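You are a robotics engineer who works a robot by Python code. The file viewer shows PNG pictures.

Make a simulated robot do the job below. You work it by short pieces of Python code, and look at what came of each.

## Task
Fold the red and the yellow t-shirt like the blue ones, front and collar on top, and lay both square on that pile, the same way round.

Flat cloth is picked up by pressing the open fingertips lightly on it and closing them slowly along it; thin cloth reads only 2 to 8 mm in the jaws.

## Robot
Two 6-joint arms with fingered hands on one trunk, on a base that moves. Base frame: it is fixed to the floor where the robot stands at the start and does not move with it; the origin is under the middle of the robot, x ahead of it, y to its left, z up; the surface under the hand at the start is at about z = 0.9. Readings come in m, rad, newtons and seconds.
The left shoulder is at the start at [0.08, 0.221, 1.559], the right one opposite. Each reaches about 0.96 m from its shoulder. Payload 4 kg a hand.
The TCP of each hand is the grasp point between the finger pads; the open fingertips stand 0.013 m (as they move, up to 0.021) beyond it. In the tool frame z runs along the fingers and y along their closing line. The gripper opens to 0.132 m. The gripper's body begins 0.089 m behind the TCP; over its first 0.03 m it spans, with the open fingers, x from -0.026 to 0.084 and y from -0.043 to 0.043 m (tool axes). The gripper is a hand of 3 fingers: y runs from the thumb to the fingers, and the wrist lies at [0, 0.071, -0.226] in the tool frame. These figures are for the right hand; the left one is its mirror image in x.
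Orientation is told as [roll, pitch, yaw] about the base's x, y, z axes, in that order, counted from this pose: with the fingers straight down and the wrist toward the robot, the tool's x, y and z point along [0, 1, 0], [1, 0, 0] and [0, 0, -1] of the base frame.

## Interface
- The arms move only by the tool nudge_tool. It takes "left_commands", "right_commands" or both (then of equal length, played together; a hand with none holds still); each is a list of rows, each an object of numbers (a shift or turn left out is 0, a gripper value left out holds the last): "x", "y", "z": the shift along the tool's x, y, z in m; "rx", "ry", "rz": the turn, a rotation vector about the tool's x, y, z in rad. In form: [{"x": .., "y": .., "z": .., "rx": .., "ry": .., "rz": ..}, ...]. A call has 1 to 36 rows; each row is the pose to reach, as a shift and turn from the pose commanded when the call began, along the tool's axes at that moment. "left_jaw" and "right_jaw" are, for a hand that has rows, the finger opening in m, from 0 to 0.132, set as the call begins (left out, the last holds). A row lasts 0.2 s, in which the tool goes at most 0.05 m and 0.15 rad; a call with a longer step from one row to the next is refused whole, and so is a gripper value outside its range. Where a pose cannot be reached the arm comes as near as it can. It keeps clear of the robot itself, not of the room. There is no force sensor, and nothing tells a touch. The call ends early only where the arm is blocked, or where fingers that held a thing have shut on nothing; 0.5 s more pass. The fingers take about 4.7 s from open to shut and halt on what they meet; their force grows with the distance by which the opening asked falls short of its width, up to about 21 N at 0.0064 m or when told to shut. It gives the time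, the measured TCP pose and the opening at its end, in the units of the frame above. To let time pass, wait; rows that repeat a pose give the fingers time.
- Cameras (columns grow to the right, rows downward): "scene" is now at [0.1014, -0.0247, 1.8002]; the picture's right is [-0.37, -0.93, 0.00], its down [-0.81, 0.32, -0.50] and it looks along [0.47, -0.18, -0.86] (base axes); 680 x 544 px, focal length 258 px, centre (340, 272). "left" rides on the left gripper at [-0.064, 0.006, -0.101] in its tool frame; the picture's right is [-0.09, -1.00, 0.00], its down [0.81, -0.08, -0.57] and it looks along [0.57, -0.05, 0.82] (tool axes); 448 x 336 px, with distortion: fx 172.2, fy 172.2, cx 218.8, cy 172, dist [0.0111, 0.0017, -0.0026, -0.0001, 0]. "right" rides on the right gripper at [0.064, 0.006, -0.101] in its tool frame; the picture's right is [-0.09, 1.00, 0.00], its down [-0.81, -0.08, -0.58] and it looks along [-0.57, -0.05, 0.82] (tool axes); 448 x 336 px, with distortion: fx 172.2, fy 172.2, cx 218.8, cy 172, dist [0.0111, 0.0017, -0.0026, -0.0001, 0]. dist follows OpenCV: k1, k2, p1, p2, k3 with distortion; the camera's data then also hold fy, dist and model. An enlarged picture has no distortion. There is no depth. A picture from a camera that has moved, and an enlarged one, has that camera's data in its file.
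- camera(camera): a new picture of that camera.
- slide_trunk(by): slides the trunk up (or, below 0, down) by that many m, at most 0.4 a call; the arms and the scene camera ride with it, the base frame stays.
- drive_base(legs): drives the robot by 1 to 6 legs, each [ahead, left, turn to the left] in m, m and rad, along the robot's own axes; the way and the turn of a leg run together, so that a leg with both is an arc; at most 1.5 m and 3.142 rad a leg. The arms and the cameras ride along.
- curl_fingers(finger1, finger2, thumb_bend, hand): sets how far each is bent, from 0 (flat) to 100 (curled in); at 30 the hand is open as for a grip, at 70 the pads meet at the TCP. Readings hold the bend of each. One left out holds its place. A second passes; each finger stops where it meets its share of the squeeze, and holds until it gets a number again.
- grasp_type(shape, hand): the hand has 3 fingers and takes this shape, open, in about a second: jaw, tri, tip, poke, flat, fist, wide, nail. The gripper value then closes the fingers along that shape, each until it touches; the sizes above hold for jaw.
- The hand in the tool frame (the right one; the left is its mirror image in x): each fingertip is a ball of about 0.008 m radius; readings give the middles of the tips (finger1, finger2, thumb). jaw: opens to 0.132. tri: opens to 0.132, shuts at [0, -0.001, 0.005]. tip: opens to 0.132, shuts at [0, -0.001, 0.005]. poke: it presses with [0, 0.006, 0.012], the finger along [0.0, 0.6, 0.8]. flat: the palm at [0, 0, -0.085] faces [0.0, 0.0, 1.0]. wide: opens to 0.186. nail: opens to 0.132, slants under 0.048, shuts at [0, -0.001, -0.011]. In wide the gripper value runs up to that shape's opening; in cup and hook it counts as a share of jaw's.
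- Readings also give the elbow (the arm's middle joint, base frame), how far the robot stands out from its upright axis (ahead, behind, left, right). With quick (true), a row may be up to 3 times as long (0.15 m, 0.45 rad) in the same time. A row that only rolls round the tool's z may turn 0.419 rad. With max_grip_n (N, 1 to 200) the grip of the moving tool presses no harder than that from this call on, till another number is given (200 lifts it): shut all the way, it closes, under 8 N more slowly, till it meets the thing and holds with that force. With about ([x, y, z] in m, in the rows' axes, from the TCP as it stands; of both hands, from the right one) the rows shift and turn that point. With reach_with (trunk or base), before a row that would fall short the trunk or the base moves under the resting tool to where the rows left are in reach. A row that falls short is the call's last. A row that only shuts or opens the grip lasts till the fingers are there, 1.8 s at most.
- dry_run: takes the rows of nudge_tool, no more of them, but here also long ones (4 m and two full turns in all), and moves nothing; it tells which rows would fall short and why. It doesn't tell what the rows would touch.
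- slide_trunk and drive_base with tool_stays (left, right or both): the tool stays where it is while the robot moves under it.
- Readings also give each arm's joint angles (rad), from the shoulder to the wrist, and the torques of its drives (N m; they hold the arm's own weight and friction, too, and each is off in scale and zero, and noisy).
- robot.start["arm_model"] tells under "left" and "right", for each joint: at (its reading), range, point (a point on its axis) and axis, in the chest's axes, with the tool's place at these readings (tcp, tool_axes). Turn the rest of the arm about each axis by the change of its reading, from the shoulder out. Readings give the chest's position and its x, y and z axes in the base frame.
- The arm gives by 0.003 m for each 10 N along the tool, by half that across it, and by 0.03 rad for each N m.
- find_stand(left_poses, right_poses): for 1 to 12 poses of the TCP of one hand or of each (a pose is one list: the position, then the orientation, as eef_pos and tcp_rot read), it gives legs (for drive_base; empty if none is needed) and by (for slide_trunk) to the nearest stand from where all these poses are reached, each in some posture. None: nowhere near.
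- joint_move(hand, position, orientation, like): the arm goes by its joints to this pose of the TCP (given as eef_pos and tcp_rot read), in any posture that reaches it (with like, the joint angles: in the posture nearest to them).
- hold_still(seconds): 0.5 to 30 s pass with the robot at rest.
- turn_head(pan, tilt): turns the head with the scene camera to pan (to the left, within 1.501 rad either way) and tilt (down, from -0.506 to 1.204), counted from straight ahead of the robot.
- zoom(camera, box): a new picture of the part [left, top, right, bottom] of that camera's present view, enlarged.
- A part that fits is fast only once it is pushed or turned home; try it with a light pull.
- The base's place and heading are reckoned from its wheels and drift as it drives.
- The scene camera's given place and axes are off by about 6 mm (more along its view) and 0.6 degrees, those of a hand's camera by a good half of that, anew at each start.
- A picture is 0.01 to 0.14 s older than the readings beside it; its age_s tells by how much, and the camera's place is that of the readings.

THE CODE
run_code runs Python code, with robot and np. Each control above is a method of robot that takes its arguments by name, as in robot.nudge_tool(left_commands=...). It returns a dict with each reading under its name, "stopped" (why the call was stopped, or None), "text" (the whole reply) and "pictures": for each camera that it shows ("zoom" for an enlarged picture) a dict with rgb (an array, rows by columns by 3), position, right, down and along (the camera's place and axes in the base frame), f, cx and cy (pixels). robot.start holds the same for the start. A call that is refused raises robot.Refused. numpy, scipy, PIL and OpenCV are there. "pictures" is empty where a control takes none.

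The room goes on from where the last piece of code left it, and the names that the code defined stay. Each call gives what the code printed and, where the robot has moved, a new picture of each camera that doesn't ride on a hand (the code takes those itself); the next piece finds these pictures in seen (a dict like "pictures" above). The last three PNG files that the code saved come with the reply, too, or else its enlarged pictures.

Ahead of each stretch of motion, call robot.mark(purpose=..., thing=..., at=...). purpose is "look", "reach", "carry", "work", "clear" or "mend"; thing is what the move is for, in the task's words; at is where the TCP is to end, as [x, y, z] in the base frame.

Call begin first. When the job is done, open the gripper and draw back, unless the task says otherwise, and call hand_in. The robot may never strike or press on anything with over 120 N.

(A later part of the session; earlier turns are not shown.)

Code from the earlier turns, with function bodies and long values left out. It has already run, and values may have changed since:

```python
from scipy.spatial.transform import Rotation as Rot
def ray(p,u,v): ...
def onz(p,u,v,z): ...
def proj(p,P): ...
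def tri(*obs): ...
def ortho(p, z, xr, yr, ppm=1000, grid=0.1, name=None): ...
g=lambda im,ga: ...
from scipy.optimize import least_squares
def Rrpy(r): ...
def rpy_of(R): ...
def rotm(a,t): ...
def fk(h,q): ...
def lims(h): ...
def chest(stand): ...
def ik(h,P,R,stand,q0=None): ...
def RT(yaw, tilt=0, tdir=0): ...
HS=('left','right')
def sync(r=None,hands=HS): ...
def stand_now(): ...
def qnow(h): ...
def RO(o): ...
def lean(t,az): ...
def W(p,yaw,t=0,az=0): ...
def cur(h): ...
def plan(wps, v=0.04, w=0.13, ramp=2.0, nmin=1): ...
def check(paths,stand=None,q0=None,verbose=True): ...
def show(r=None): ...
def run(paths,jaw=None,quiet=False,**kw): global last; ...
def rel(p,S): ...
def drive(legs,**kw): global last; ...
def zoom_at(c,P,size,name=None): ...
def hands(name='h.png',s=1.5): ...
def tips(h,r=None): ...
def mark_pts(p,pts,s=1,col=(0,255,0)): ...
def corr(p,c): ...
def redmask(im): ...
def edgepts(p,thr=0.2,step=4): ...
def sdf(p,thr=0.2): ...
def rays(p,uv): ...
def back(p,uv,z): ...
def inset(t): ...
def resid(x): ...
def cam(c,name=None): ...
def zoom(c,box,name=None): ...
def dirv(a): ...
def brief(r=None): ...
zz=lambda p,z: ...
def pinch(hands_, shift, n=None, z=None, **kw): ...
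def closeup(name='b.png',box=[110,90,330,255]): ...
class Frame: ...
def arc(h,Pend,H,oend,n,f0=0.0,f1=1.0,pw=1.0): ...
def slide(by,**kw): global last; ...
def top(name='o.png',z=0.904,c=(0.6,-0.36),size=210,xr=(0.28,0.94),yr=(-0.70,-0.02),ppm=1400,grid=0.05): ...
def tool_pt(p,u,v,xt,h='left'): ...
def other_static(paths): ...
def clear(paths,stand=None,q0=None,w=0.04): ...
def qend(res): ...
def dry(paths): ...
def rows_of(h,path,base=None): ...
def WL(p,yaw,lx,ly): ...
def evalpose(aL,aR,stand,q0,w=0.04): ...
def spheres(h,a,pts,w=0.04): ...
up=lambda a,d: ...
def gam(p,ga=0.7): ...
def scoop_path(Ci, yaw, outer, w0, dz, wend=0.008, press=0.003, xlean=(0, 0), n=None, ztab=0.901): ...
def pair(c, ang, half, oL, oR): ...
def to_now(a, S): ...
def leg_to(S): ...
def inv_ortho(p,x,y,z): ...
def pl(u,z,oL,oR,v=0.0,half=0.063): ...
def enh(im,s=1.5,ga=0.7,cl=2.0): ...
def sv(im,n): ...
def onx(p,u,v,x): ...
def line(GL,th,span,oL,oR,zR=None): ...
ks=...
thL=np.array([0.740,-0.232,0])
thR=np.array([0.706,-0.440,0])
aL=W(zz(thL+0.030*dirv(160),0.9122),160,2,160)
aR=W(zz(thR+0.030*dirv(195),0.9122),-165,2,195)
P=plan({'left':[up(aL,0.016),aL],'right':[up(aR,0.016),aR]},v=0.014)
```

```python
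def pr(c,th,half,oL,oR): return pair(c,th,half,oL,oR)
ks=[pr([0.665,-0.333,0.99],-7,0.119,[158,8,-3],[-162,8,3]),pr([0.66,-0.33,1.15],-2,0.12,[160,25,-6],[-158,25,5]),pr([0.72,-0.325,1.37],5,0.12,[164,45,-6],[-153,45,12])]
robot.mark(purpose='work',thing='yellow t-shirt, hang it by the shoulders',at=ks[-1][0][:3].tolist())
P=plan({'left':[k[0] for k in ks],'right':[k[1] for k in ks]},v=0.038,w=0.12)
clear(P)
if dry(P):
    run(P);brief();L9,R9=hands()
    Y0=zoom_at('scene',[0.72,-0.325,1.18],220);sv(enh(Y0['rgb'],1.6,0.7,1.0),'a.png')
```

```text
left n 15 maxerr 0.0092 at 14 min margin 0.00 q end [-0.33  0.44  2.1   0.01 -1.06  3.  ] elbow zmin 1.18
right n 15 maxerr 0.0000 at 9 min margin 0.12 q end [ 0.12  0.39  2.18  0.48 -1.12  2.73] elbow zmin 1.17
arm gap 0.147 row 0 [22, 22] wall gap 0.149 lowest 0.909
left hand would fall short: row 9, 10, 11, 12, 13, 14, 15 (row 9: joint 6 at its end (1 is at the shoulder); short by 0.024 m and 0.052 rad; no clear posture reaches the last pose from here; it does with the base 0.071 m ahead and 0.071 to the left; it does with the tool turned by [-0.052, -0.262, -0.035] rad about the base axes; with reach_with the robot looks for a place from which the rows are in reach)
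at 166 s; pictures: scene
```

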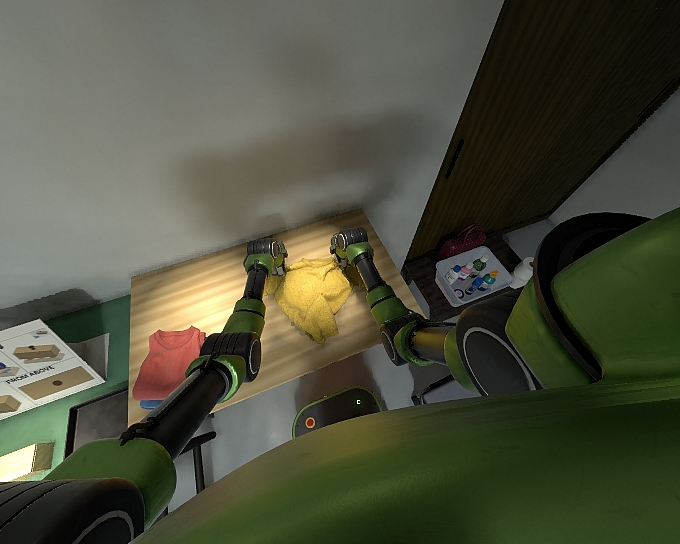

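```python
def relax(h,a,stand=None,q0=None,m=0.17,wt=(1,1,1)):
    # nearest orientation to a[3:] at the same place with joint margins of m
    stand=stand or stand_now();c,Rc=chest(stand);lo,hi=lims(h);lo=lo+m;hi=hi-m;lo[2]=0.4
    q0=np.clip(qnow(h) if q0 is None else q0,lo+1e-3,hi-1e-3)
    def f(x):
        p,r,_=fk(h,x[:6]);Pl=Rc.T@(a[:3]-c)-np.array([-0.001,0,-0.0025]);Rl=Rc.T@RO(x[6:])
        return np.r_[(p-Pl)*30,Rot.from_matrix(r@Rl.T).as_rotvec()*10,np.radians(x[6:]-a[3:])*np.array(wt)*0.3]
    s=least_squares(f,np.r_[q0,a[3:]],bounds=(np.r_[lo,-400,-90,-90],np.r_[hi,400,90,90]),x_scale=np.r_[np.ones(6),57,57,57])
    return np.r_[a[:3],s.x[6:]],s.x[:6]
def relax_all(wps,stand=None,q0=None,**kw):
    out={}
    for h,l in wps.items():
        q=None if q0 is None else q0[h];out[h]=[]
        for a in l:
            b,q=relax(h,np.array(a,float),stand,q,**kw);out[h].append(b)
            if np.abs(b[3:]-np.array(a)[3:]).max()>1: print('  eased',h,np.round(a[3:]),'->',b[3:].round())
    return out
ks=[pr([0.665,-0.333,0.99],-7,0.119,[155,8,-6],[-162,8,3]),pr([0.66,-0.33,1.15],-2,0.12,[156,25,-12],[-158,25,5]),pr([0.72,-0.325,1.37],5,0.12,[160,45,-16],[-153,45,12])]
P=plan(relax_all({'left':[k[0] for k in ks],'right':[k[1] for k in ks]}),v=0.038,w=0.12)
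clear(P)
if dry(P):
    run(P);brief();L9,R9=hands()
    Y0=zoom_at('scene',[0.72,-0.325,1.18],220);sv(enh(Y0['rgb'],1.6,0.7,1.0),'a.png')
```

```text
eased left [156.  25. -12.] -> [153.  26. -13.]
  eased left [160.  45. -16.] -> [153.  48. -15.]
left n 15 maxerr 0.0000 at 9 min margin 0.04 q end [-0.25  0.39  2.11  0.31 -0.96  2.83] elbow zmin 1.18
right n 15 maxerr 0.0000 at 9 min margin 0.12 q end [ 0.12  0.39  2.18  0.48 -1.12  2.73] elbow zmin 1.17
arm gap 0.147 row 0 [22, 22] wall gap 0.149 lowest 0.908
every row is in reach
left [ 0.7081 -0.2063  1.3699] err [-0.0014 -0.0008 -0.0001] [ 0.001  0.004 -0.003] w 0.0 q [-0.253, 0.375, 0.0, 2.14, 0.302, -0.976, 2.838] tq [0.19, 13.65, 1.24, 5.83, 0.01, 1.07, 0.02]
right [ 0.7286 -0.445   1.3701] err [-0.0019 -0.0005  0.0001] [ 0.001 -0.005 -0.   ] w 0.0 q [0.12, 0.368, 0.0, 2.208, 0.487, -1.126, 2.733] tq [-1.82, 15.16, -0.58, 5.99, 0.33, 1.17, 0.05]
t 170.2 stopped None base [0.0397, -0.2832, 0.083] chest [0.0454, -0.2845, 1.5431]
left z 1.3699 cmd 1.3700 w 0.0 tips [[-0.012, 0.0031, 0.0045], [0.0123, 0.0054, 0.0049], [0.0001, -0.0079, 0.0042]] tq [0.19, 13.65, 1.24, 5.83, 0.01, 1.07, 0.02]
right z 1.3701 cmd 1.3700 w 0.0 tips [[0.012, 0.0072, 0.0058], [-0.0123, 0.0048, 0.006], [-0.0003, -0.0114, 0.0045]] tq [-1.82, 15.16, -0.58, 5.99, 0.33, 1.17, 0.05]
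at 171 s; pictures: scene, h.png, a.png
```

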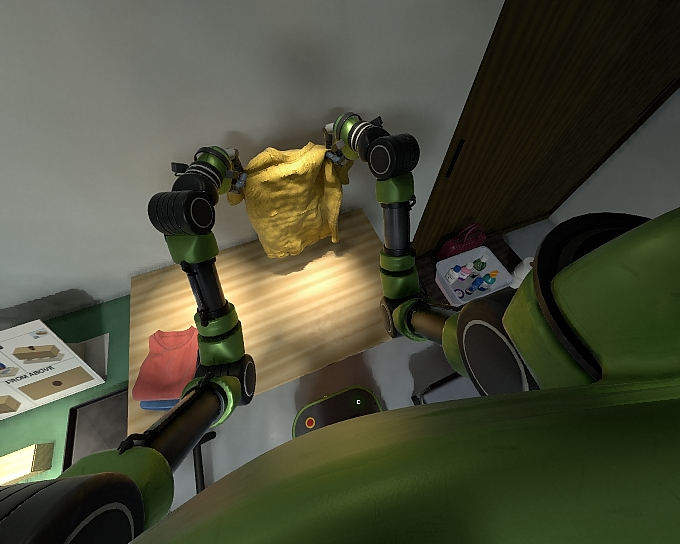

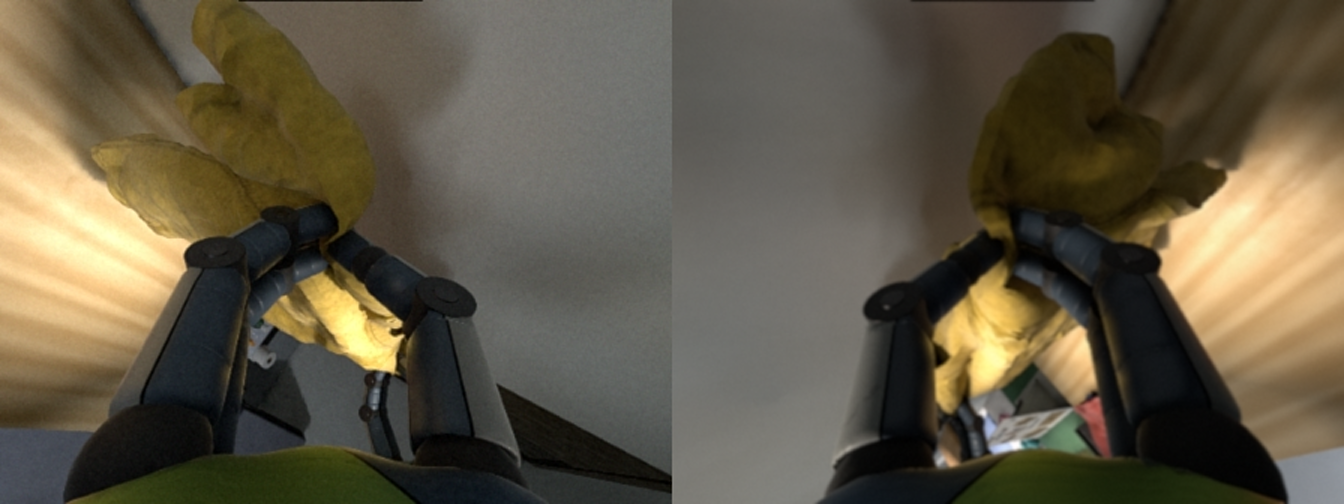

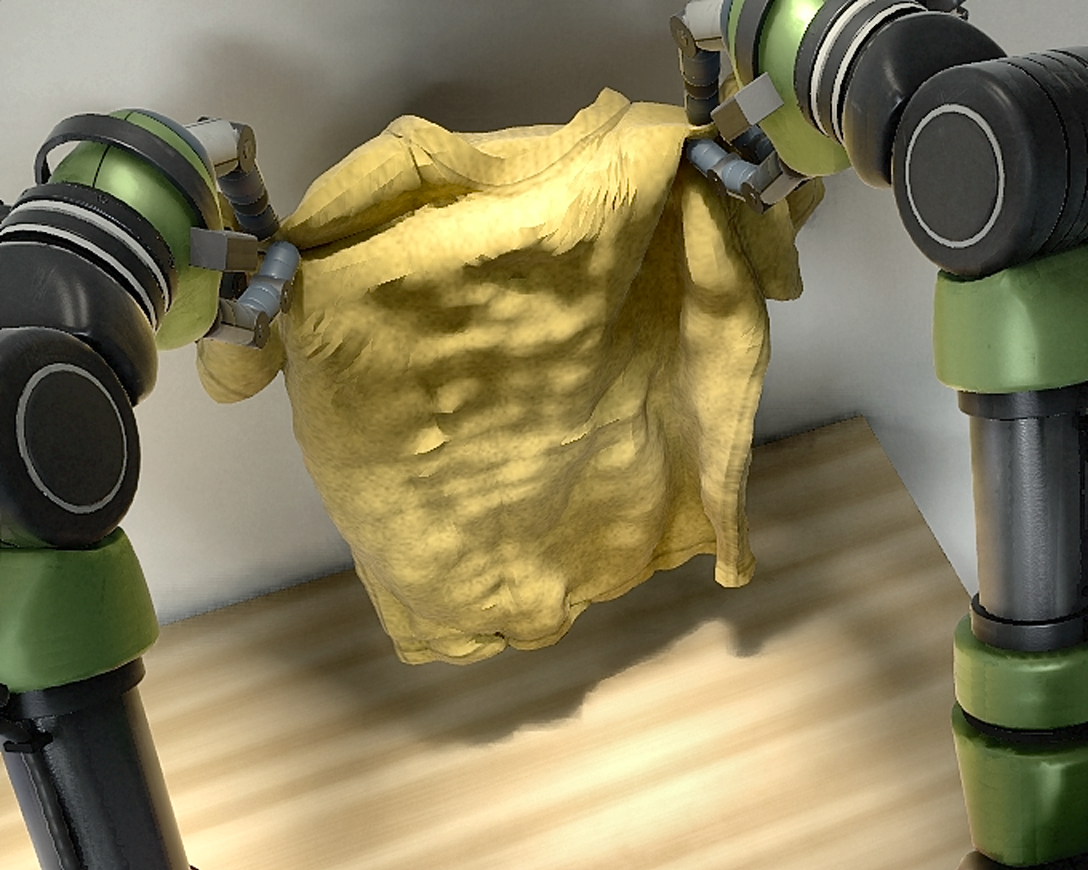

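```python
Y1=zoom('scene',[255,205,350,275]);sv(enh(Y1['rgb'],1.5,0.7,1.5),'a.png')
print(tri((Y0,402/1.6,660/1.6),(L9,92/1.5,152/1.5)),tri((Y0,735/1.6,586/1.6),(R9,(1226-672)/1.5,175/1.5)))
ks=[pr([0.80,-0.325,1.365],5,0.123,[153,50,-15],[-146,50,14]),pr([0.835,-0.325,1.335],5,0.124,[153,50,-15],[-142,50,14]),pr([0.80,-0.325,1.285],5,0.124,[152,47,-15],[-142,47,14]),pr([0.62,-0.327,1.115],5,0.124,[150,36,-15],[-144,36,14]),
    pr([0.46,-0.332,0.975],5,0.124,[146,28,-15],[-148,28,12]),pr([0.385,-0.335,0.938],5,0.124,[143,25,-15],[-150,25,12])]
P=plan(relax_all({'left':[k[0] for k in ks],'right':[k[1] for k in ks]}),v=0.036,w=0.12)
res=clear(P);dry(P);print([res[h][-1][3][2] for h in HS])
```

```text
(array([ 0.7008, -0.1927,  1.0176]), [0.00356958244995696, 0.0035695824499569115]) (array([ 0.7004, -0.4422,  1.0054]), [0.0043834361621859635, 0.00438343616218605])
left n 23 maxerr 0.0000 at 3 min margin 0.18 q end [-0.5  -0.61  1.96  0.86 -0.24  2.17] elbow zmin 1.17
right n 23 maxerr 0.0000 at 2 min margin 0.30 q end [ 0.41 -0.68  2.    1.26 -0.79  1.57] elbow zmin 1.17
arm gap 0.195 row 22 [31, 31] wall gap 0.051 lowest 0.912
right hand would fall short: row 19, 20, 21, 22, 23 (row 19: the arm would meet the robot's body; short by 0.009 m and 0.0 rad; no clear posture reaches the last pose from here; it does with the base 0.1 m ahead and 0.0 to the left; it does with the tool turned by [-0.192, -0.122, -0.122] rad about the base axes; with reach_with the robot looks for a place from which the rows are in reach)
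[array([-0.0659,  0.0154,  1.2132]), array([-0.0577, -0.4332,  1.2272])]
at 171 s; pictures: scene, a.png
```

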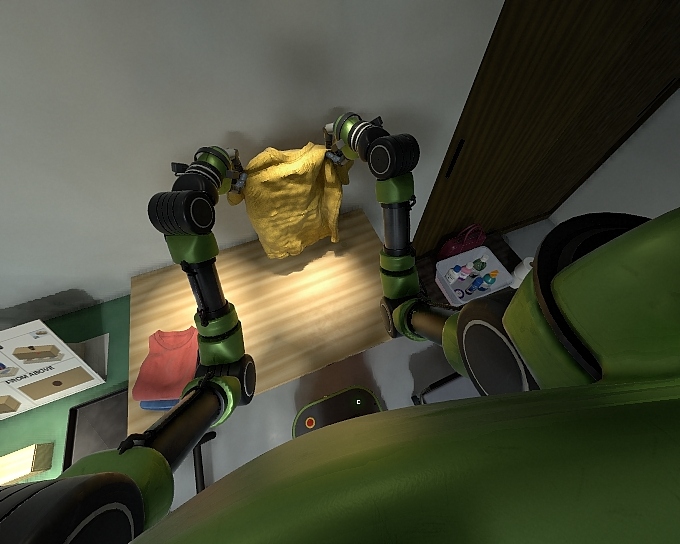

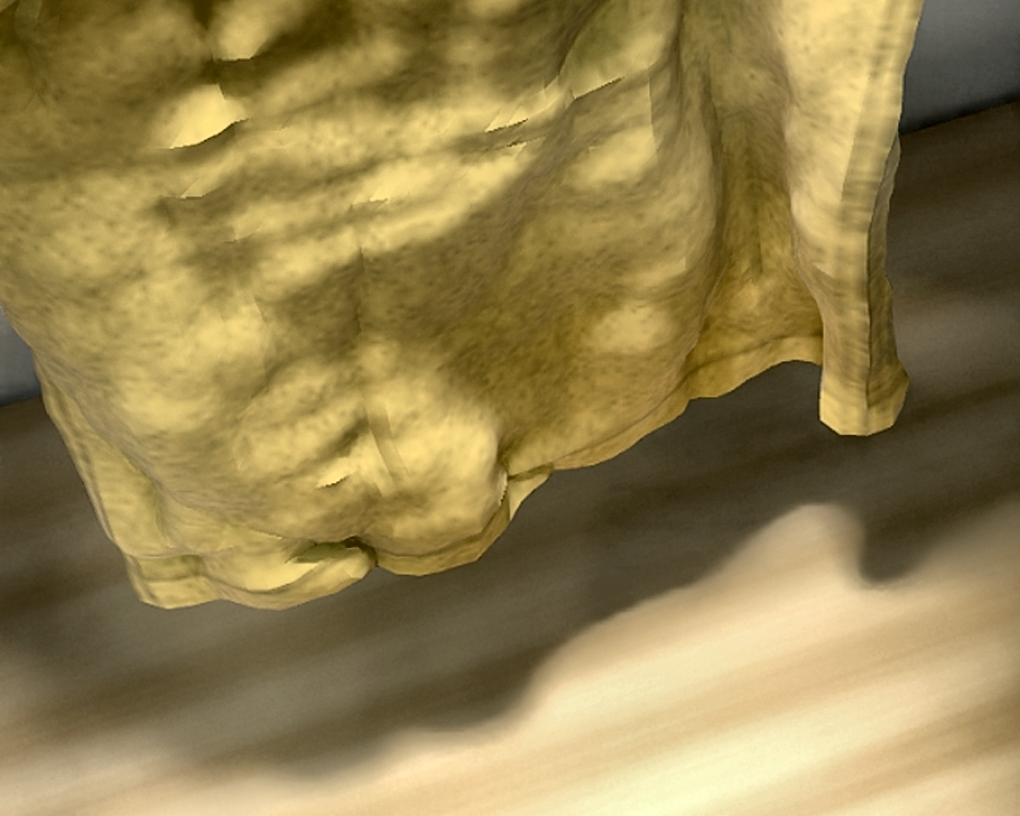

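```python
ks=[pr([0.80,-0.325,1.35],5,0.123,[153,50,-15],[-146,50,14]),pr([0.84,-0.325,1.305],5,0.124,[153,48,-15],[-142,48,14]),pr([0.80,-0.325,1.245],5,0.124,[152,44,-15],[-143,44,13]),pr([0.62,-0.327,1.085],5,0.124,[150,33,-14],[-150,33,8]),
    pr([0.46,-0.332,0.965],5,0.124,[146,22,-13],[-160,22,0]),pr([0.39,-0.335,0.934],5,0.124,[143,18,-13],[-166,18,-2])]
robot.mark(purpose='work',thing='yellow t-shirt, lay it flat face down',at=ks[-1][0][:3].tolist())
P=plan(relax_all({'left':[k[0] for k in ks],'right':[k[1] for k in ks]}),v=0.034,w=0.12)
res=clear(P)
if dry(P):
    run(P);brief();T=top(c=(0.58,-0.33),size=250);closeup(box=[90,70,350,265]);hands()
```

```text
eased right [-166.   18.   -2.] -> [-164.   18.    1.]
left n 24 maxerr 0.0000 at 3 min margin 0.18 q end [-0.46 -0.55  1.98  0.58 -0.42  2.47] elbow zmin 1.17
right n 24 maxerr 0.0000 at 6 min margin 0.17 q end [-0.05 -0.66  2.06  0.19 -0.4   2.83] elbow zmin 1.17
arm gap 0.186 row 22 [28, 22] wall gap 0.046 lowest 0.912
every row is in reach
left [ 0.3778 -0.2116  0.9334] err [-0.0014 -0.0001 -0.0006] [-0.     0.002 -0.003] w 0.0 q [-0.476, -0.557, 0.0, 1.977, 0.572, -0.408, 2.484] tq [1.01, -1.68, 0.65, 6.42, 0.04, 0.8, -0.02]
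right [ 0.4002 -0.4578  0.9329] err [-0.0006  0.0007 -0.0011] [-0.002 -0.002  0.001] w 0.0 q [-0.059, -0.667, 0.0, 2.054, 0.188, -0.386, 2.834] tq [-0.53, -2.11, -0.7, 7.3, 0.25, 0.91, -0.04]
t 177.2 stopped None base [0.0397, -0.2832, 0.083] chest [0.0414, -0.2842, 1.5431]
left z 0.9334 cmd 0.9340 w 0.0 tips [[-0.012, 0.0031, 0.0045], [0.0123, 0.0054, 0.0049], [0.0001, -0.0079, 0.0042]] tq [1.01, -1.68, 0.65, 6.42, 0.04, 0.8, -0.02]
right z 0.9329 cmd 0.9340 w 0.0 tips [[0.012, 0.0072, 0.0058], [-0.0123, 0.0048, 0.006], [0.0004, -0.0106, 0.0042]] tq [-0.53, -2.11, -0.7, 7.3, 0.25, 0.91, -0.04]
at 177 s; pictures: scene, o.png, b.png, h.png
```

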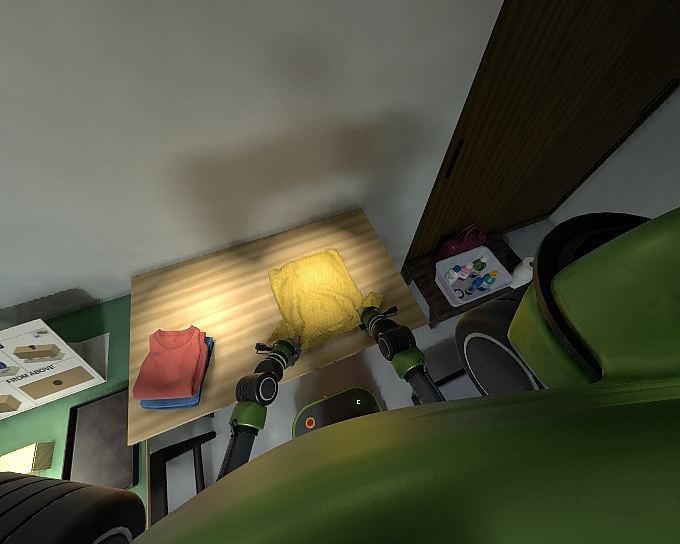

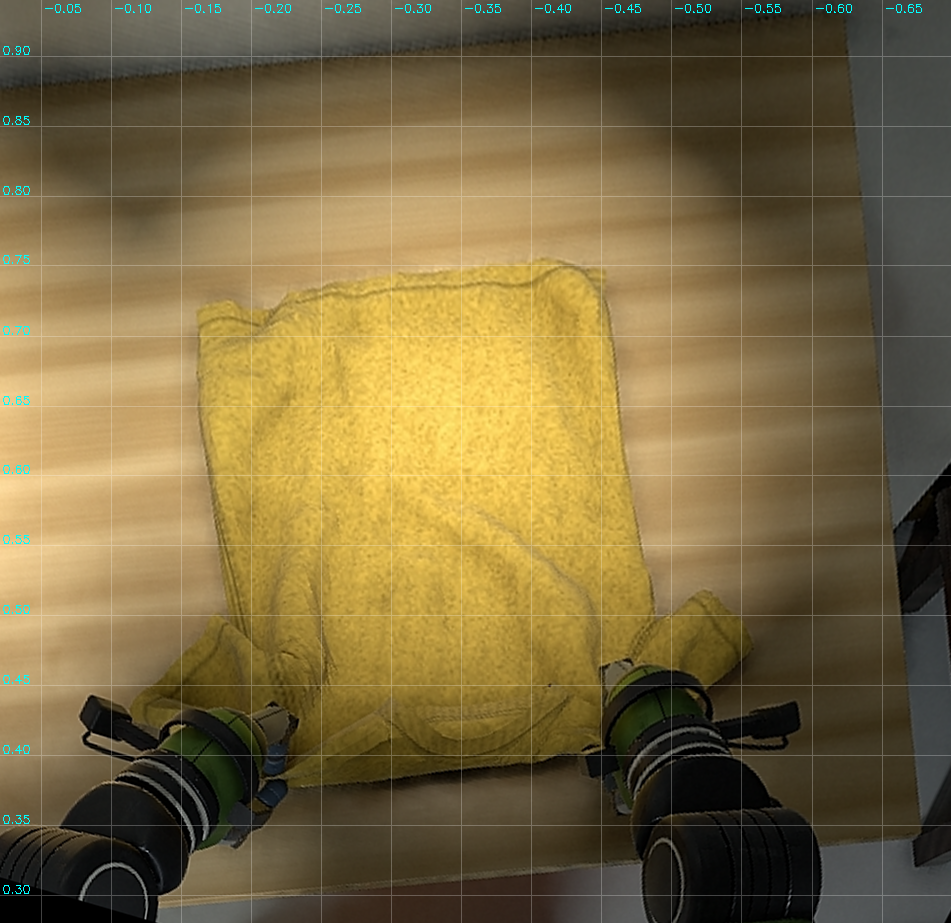

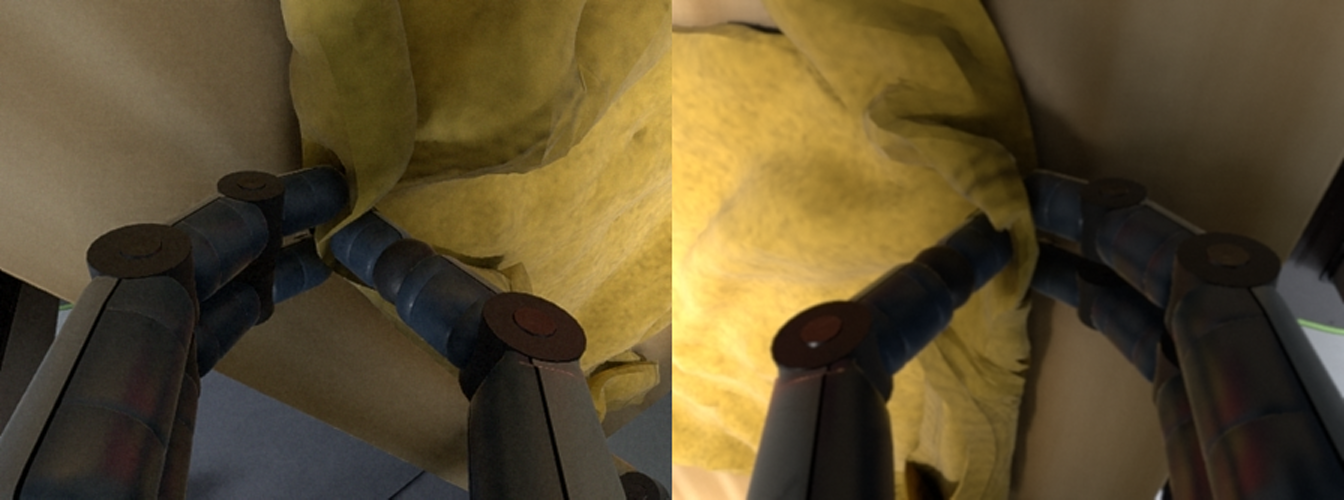

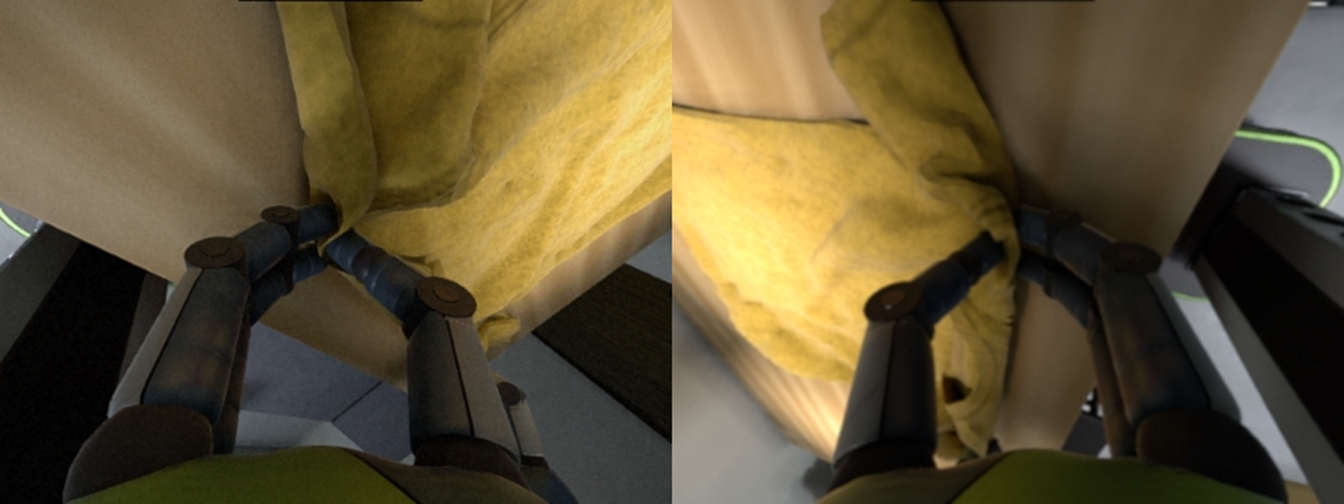

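```python
robot.mark(purpose='clear',thing='yellow t-shirt, roll the shoulders out',at=[0.32,-0.22,0.93])
P=plan(relax_all({'left':[WL([0.361,-0.204,0.931],143,9,-8)],'right':[WL([0.380,-0.462,0.931],-160,9,1)]}),nmin=8,ramp=0.5)
clear(P)
if dry(P):
    run(P,jaw=0.046);T=top(c=(0.5,-0.33),size=230);closeup(box=[90,70,350,265])
```

```text
left n 8 maxerr 0.0000 at 1 min margin 0.28 q end [-0.49 -0.52  2.03  0.34 -0.65  2.72] elbow zmin 1.20
right n 8 maxerr 0.0000 at 0 min margin 0.20 q end [ 0.02 -0.64  2.1   0.32 -0.65  2.67] elbow zmin 1.22
arm gap 0.187 row 0 [28, 22] wall gap 0.477 lowest 0.912
every row is in reach
left [ 0.3601 -0.2035  0.9302] err [-0.0009  0.0005 -0.0008] [ 0.003 -0.001  0.002] w 0.0463 q [-0.501, -0.529, 0.0, 2.025, 0.318, -0.627, 2.751] tq [-0.66, -0.72, 0.95, 7.12, -0.01, 0.74, 0.09]
right [ 0.3798 -0.4615  0.93  ] err [-0.0002  0.0005 -0.001 ] [ 0.002 -0.007  0.003] w 0.0442 q [0.023, -0.648, 0.0, 2.094, 0.335, -0.632, 2.646] tq [-1.47, -2.65, -0.86, 7.73, 0.5, 0.69, 0.0]
t 179.2 stopped None base [0.0397, -0.2832, 0.083] chest [0.0415, -0.2841, 1.5431]
at 180 s; pictures: scene, o.png, b.png
```

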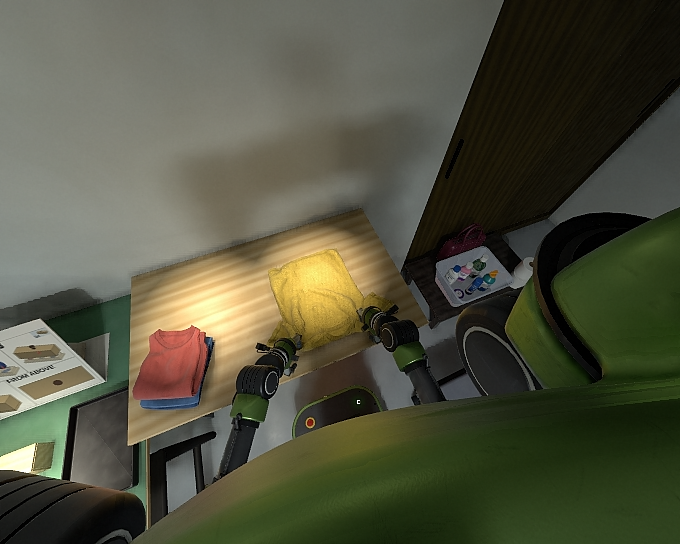

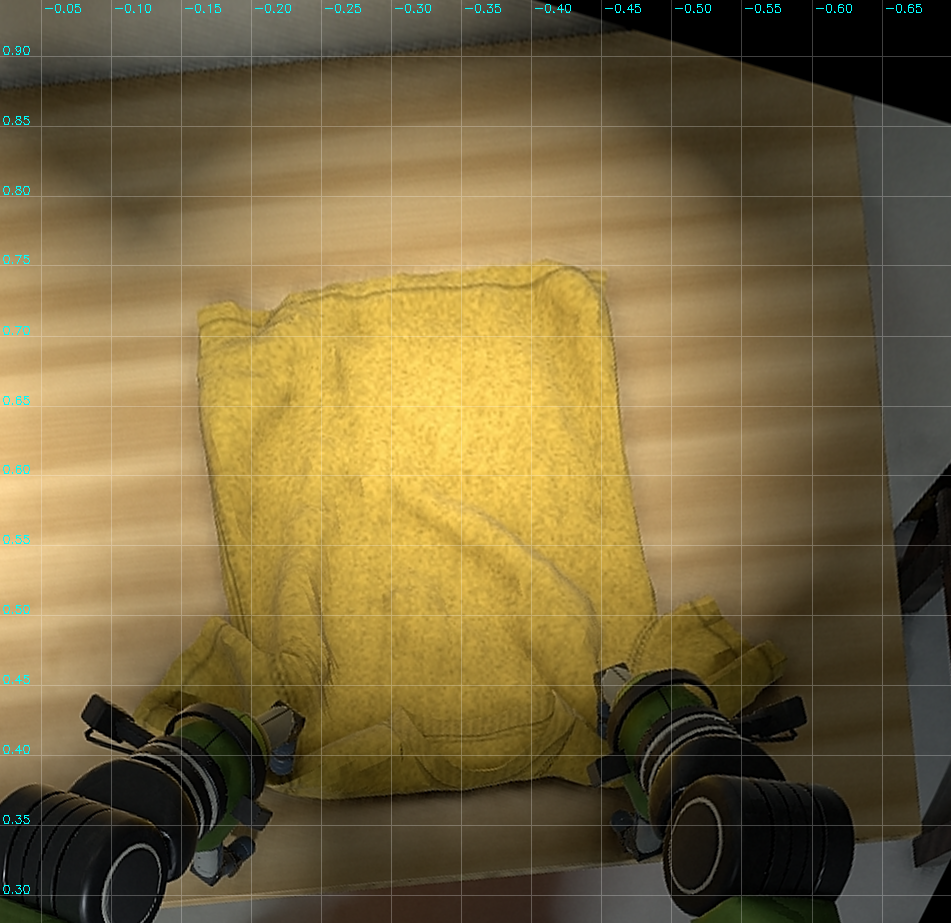

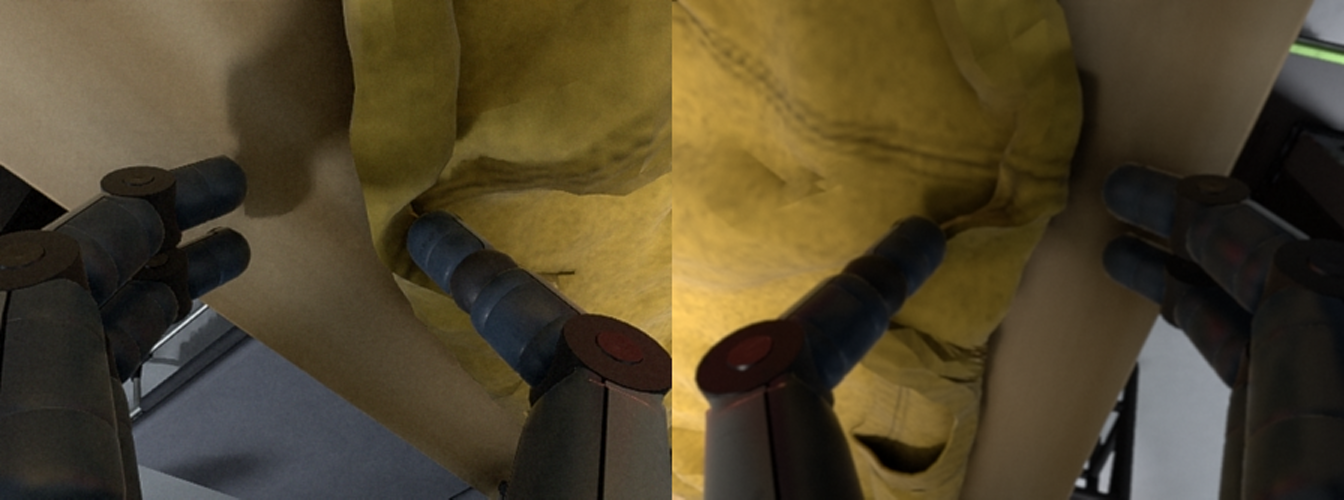

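```python
Y1=zoom_at('scene',[0.41,-0.35,0.92],75);sv(enh(Y1['rgb'],1.5,0.7,1.5),'a.png')
YL=zoom('left',[220,170,448,336]);YR=zoom('right',[60,170,288,336])
sv(np.hstack([enh(YL['rgb'],1.7,0.7,1.5),enh(YR['rgb'],1.7,0.7,1.5)]),'b.png')
```

```text
at 180 s; pictures: a.png, b.png
```

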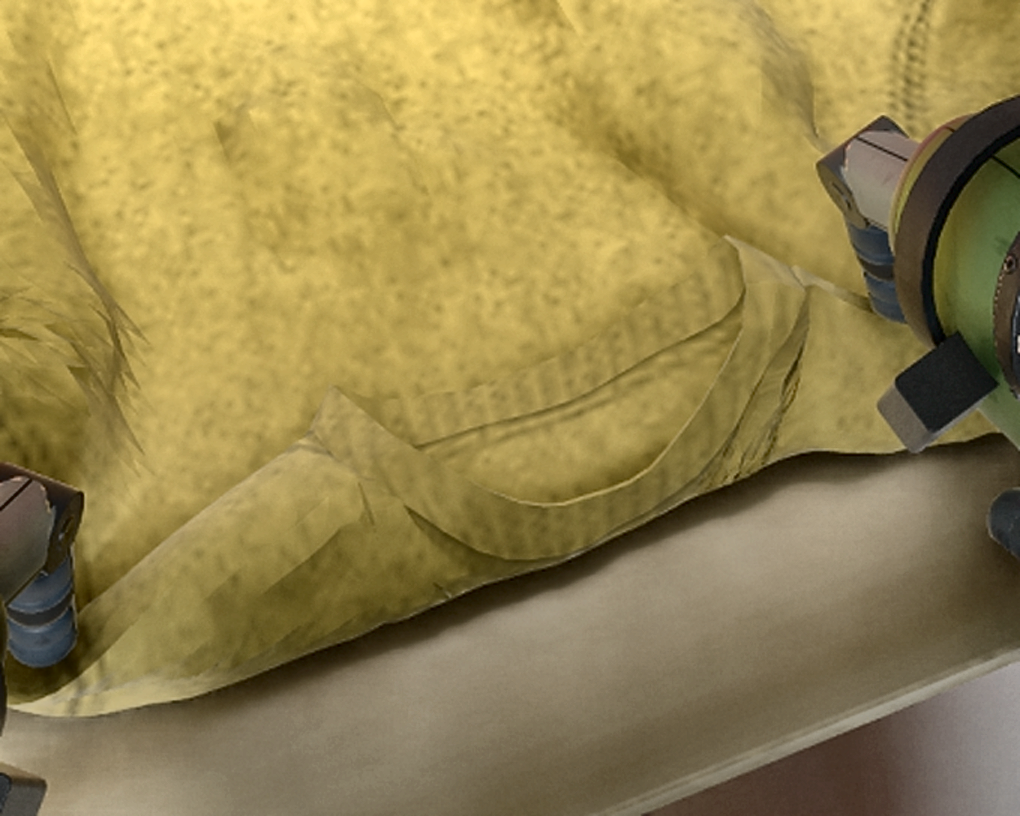

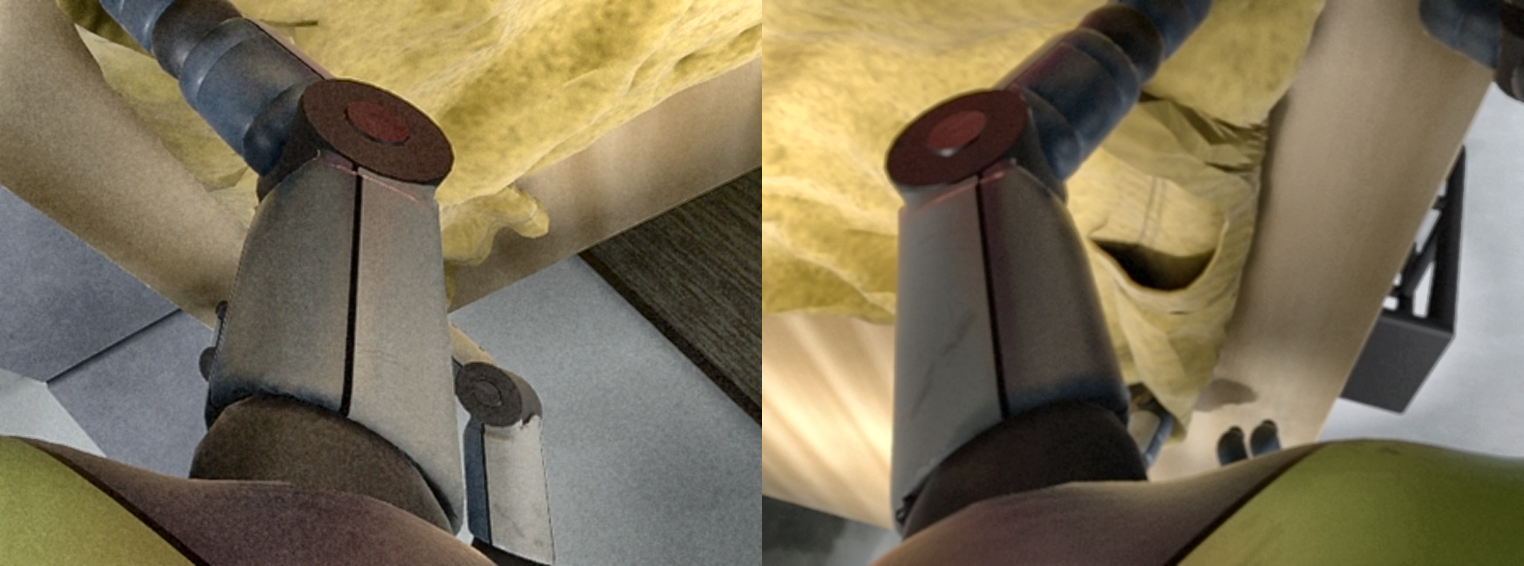

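```python
def by_digit(C,o,w=0.046,digit='thumb'):
    R_=RO(np.array(o,float));s=-1 if digit=='thumb' else 1
    return np.r_[np.array(C)-R_@np.array([0,s*(w/2+0.008),0.0045]),o]
oL=lambda t:[147]+lean(t,150);oR=lambda t:[-160]+lean(t,200)
wl=[by_digit([0.387,-0.226,0.919],oL(8)),by_digit([0.387,-0.252,0.9165],oL(20)),by_digit([0.388,-0.280,0.918],oL(20))]
wr=[by_digit([0.410,-0.467,0.919],oR(8)),by_digit([0.396,-0.452,0.9165],oR(20)),by_digit([0.395,-0.418,0.918],oR(20))]
robot.mark(purpose='work',thing='yellow t-shirt, turn the collar out',at=wl[-1][:3].tolist())
P=plan(relax_all({'left':wl,'right':wr}),v=0.012,w=0.12)
clear(P)
if dry(P):
    run(P);Y1=zoom_at('scene',[0.41,-0.35,0.92],100);sv(enh(Y1['rgb'],1.5,0.7,1.0),'a.png');closeup(box=[90,70,350,265])
```

```text
eased left [147.  -7.   4.] -> [140.  -7.  -1.]
  eased left [147. -17.  10.] -> [134. -17.   3.]
  eased left [147. -17.  10.] -> [131. -17.   2.]
  eased right [-160.  -19.   -7.] -> [-156.  -18.   -4.]
  eased right [-160.  -19.   -7.] -> [-151.  -18.   -1.]
left n 11 maxerr 0.0000 at 1 min margin 0.17 q end [-0.59 -0.14  1.82  0.33 -1.29  2.83] elbow zmin 1.17
right n 11 maxerr 0.0000 at 5 min margin 0.17 q end [-0.09 -0.36  2.02  0.25 -1.3   2.83] elbow zmin 1.18
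arm gap 0.070 row 10 [18, 22] wall gap 0.436 lowest 0.910
every row is in reach
left [ 0.3642 -0.2647  0.9321] err [-0.0008  0.0001 -0.0007] [ 0.002  0.004 -0.   ] w 0.0463 q [-0.599, -0.148, 0.0, 1.82, 0.332, -1.281, 2.841] tq [-0.07, 3.98, 0.4, 7.62, 0.16, 0.35, 0.12]
right [ 0.3685 -0.427   0.932 ] err [-0.0006  0.0004 -0.0008] [ 0.002 -0.004 -0.001] w 0.0439 q [-0.093, -0.377, 0.0, 2.018, 0.248, -1.278, 2.829] tq [-2.24, 2.31, -0.66, 7.86, 0.32, 0.32, 0.14]
t 183.2 stopped None base [0.0397, -0.2832, 0.083] chest [0.0427, -0.2845, 1.5431]
at 183 s; pictures: scene, a.png, b.png
```

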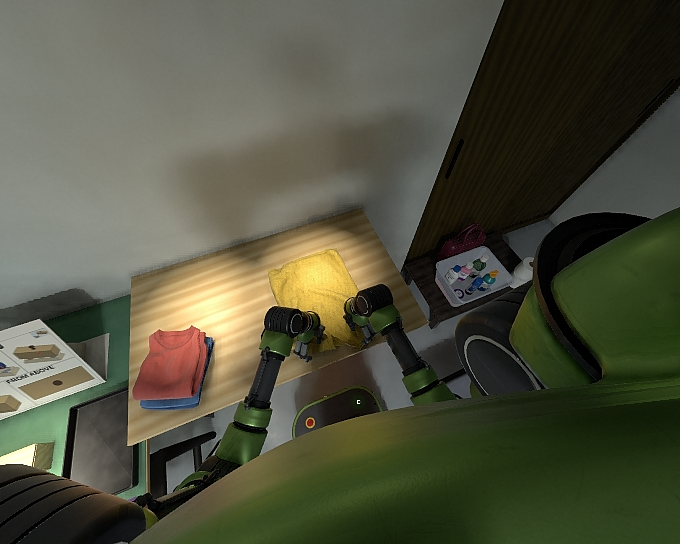

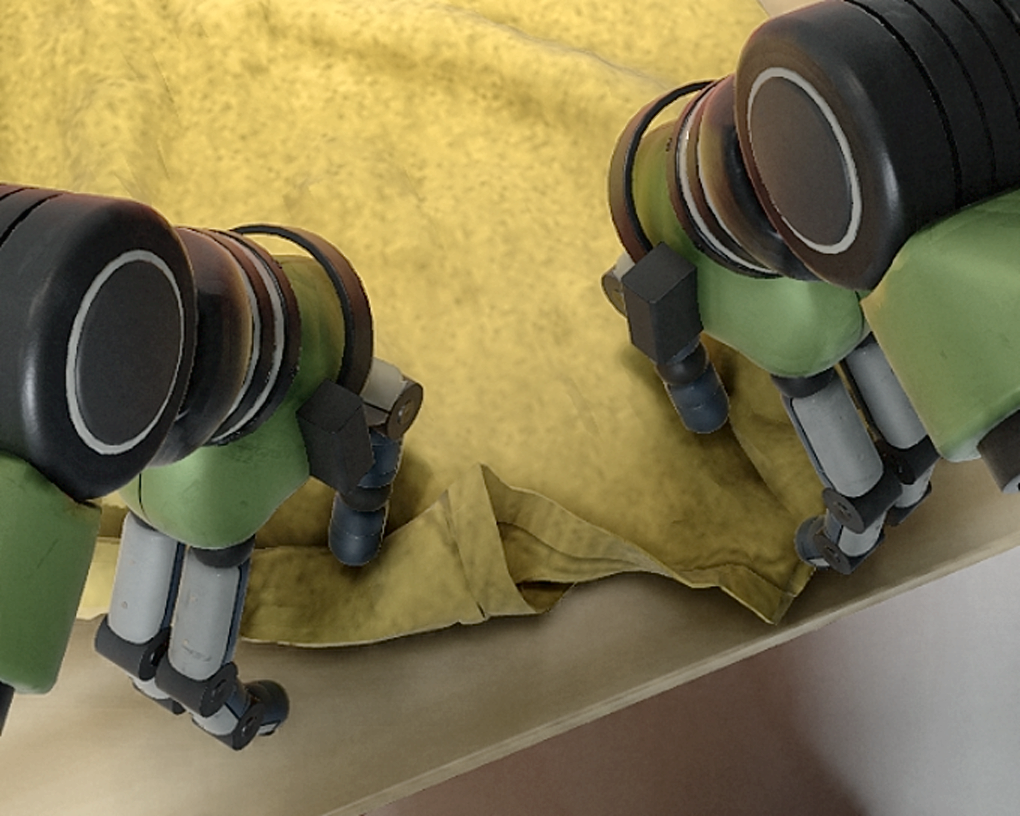

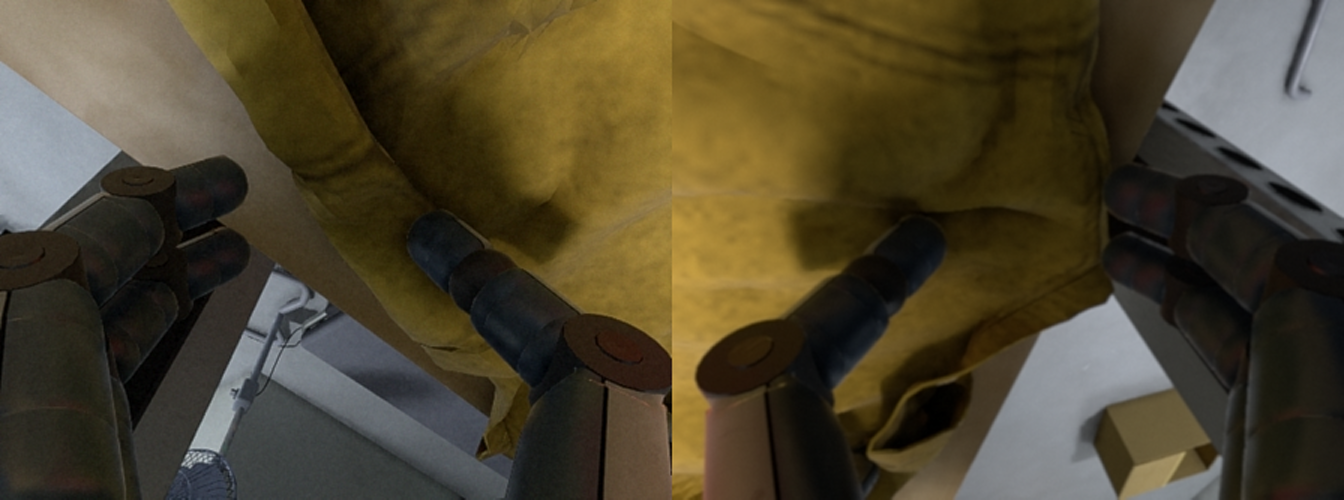

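```python
oL=lambda t:[131]+lean(t,170)
wl=[by_digit([0.400,-0.297,0.917],oL(17)),by_digit([0.385,-0.306,0.9135],oL(15)),by_digit([0.352,-0.305,0.918],oL(10)),by_digit([0.322,-0.302,0.917],oL(5)),by_digit([0.318,-0.296,0.945],oL(3))]
P=plan(relax_all({'left':wl}),v=0.014,w=0.12,ramp=1)
P2=plan(relax_all({'right':[WL([0.375,-0.44,0.965],-145,-8,0),WL([0.45,-0.55,0.975],-105,8,0)]}),v=0.03,nmin=len(P['left']))
P['right']=P2['right'][:len(P['left'])]
clear(P)
if dry(P):
    run(P,quiet=True)
    robot.mark(purpose='reach',thing='yellow t-shirt, sleeve tips',at=[0.42,-0.12,0.92])
    P=plan(relax_all({'left':[WL([0.33,-0.24,0.975],122,3,-1),WL([0.42,-0.115,0.975],105,8,0)]}),v=0.035)
    clear(P);run(P)
    T=top(c=(0.55,-0.33),size=260);L9,R9=hands()
```

```text
eased left [131. -15.   3.] -> [129. -15.   2.]
  eased left [131. -10.   2.] -> [127. -10.  -0.]
  eased left [131.  -5.   1.] -> [126.  -6.  -3.]
  eased left [131.  -3.   1.] -> [125.  -4.  -4.]
left n 11 maxerr 0.0000 at 7 min margin 0.17 q end [-0.77 -0.42  2.08  0.29 -1.    2.83] elbow zmin 1.17
right n 11 maxerr 0.0000 at 7 min margin 0.19 q end [ 0.51 -0.24  2.01  0.75 -1.72  1.49] elbow zmin 1.17
arm gap 0.070 row 0 [18, 18] wall gap 0.413 lowest 0.907
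right hand would fall short: row 7, 8, 9, 10, 11 (row 7: the arm would meet the robot's body; short by 0.016 m and 0.087 rad; another posture of the arm reaches the last pose; with reach_with the robot looks for a place from which the rows are in reach)
at 183 s; pictures: scene
```

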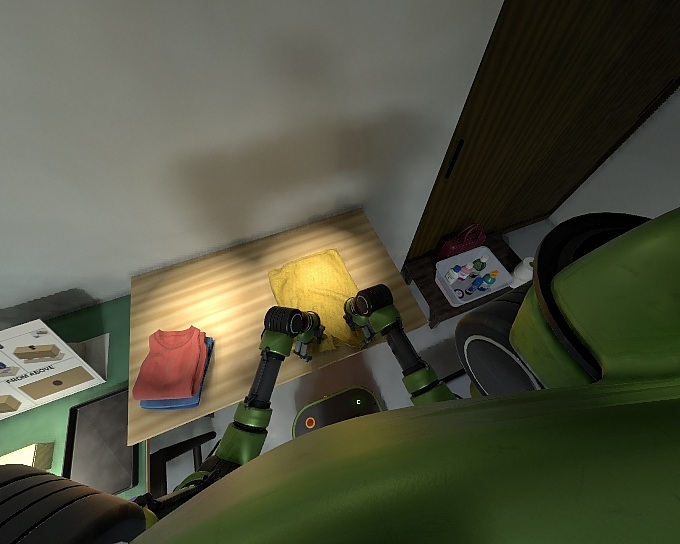

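```python
def relax(h,a,stand=None,q0=None,m=0.17,wt=(1,1,1)):
    stand=stand or stand_now();c,Rc=chest(stand);lo,hi=lims(h);lo=lo+m;hi=hi-m;lo[2]=0.4
    q0=np.clip(qnow(h) if q0 is None else q0,lo+1e-3,hi-1e-3)
    def f(x):
        p,r,_=fk(h,x[:6]);Pl=Rc.T@(a[:3]-c)-np.array([-0.001,0,-0.0025]);Rl=Rc.T@RO(x[6:])
        inw=0.377*np.sin(-(x[1]+0.105))*np.sin(x[0]) if x[1]<-0.105 else 0
        return np.r_[(p-Pl)*30,Rot.from_matrix(r@Rl.T).as_rotvec()*10,np.radians(x[6:]-a[3:])*np.array(wt)*0.3,30*max(0,inw-0.028)]
    s=least_squares(f,np.r_[q0,a[3:]],bounds=(np.r_[lo,-400,-90,-90],np.r_[hi,400,90,90]),x_scale=np.r_[np.ones(6),57,57,57])
    return np.r_[a[:3],s.x[6:]],s.x[:6]
P=plan(relax_all({'left':wl}),v=0.014,w=0.12,ramp=1)
P2=plan(relax_all({'right':[WL([0.39,-0.445,0.965],-147,-10,0),WL([0.47,-0.54,0.975],-125,2,0)]}),v=0.03,nmin=len(P['left']))
P['right']=P2['right'][:len(P['left'])]
clear(P)
if dry(P):
    run(P,quiet=True)
    robot.mark(purpose='reach',thing='yellow t-shirt, sleeve tips',at=[0.42,-0.12,0.92])
    P=plan(relax_all({'left':[WL([0.34,-0.24,0.975],124,0,-1),WL([0.44,-0.115,0.975],120,2,0)]}),v=0.035)
    clear(P)
    if dry(P): run(P)
    T=top(c=(0.55,-0.33),size=260);L9,R9=hands()
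```

```text
eased left [131. -15.   3.] -> [129. -15.   2.]
  eased left [131. -10.   2.] -> [127. -10.  -0.]
  eased left [131.  -5.   1.] -> [126.  -6.  -3.]
  eased left [131.  -3.   1.] -> [125.  -4.  -4.]
left n 11 maxerr 0.0000 at 7 min margin 0.17 q end [-0.77 -0.42  2.08  0.29 -1.    2.83] elbow zmin 1.17
right n 11 maxerr 0.0000 at 4 min margin 0.19 q end [ 0.42 -0.21  1.99  0.68 -1.53  1.9 ] elbow zmin 1.17
arm gap 0.070 row 1 [18, 18] wall gap 0.394 lowest 0.907
every row is in reach
left n 9 maxerr 0.0000 at 6 min margin 0.19 q end [-0.07 -0.22  2.    0.61 -1.39  2.08] elbow zmin 1.17
right n 9 maxerr 0.0000 at 0 min margin 0.48 q end [ 0.42 -0.21  1.99  0.68 -1.53  1.9 ] elbow zmin 1.17
arm gap 0.203 row 0 [18, 9] wall gap 0.374 lowest 0.942
every row is in reach
left [ 0.4386 -0.1147  0.9741] err [-0.0014  0.0003 -0.0009] [0.    0.003 0.006] w 0.0463 q [-0.066, -0.239, 0.0, 2.005, 0.606, -1.381, 2.077] tq [1.19, 4.25, 0.6, 7.56, 0.27, 0.43, -0.01]
right [ 0.4691 -0.5394  0.9742] err [-0.0009  0.0006 -0.0008] [ 0.002  0.002 -0.006] w 0.0439 q [0.421, -0.22, 0.0, 1.988, 0.681, -1.522, 1.89] tq [-1.38, 5.37, -0.58, 7.29, 0.68, 0.24, 0.07]
t 188.2 stopped None base [0.0397, -0.2832, 0.083] chest [0.0429, -0.2843, 1.5431]
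at 188 s; pictures: scene, o.png, h.png
```

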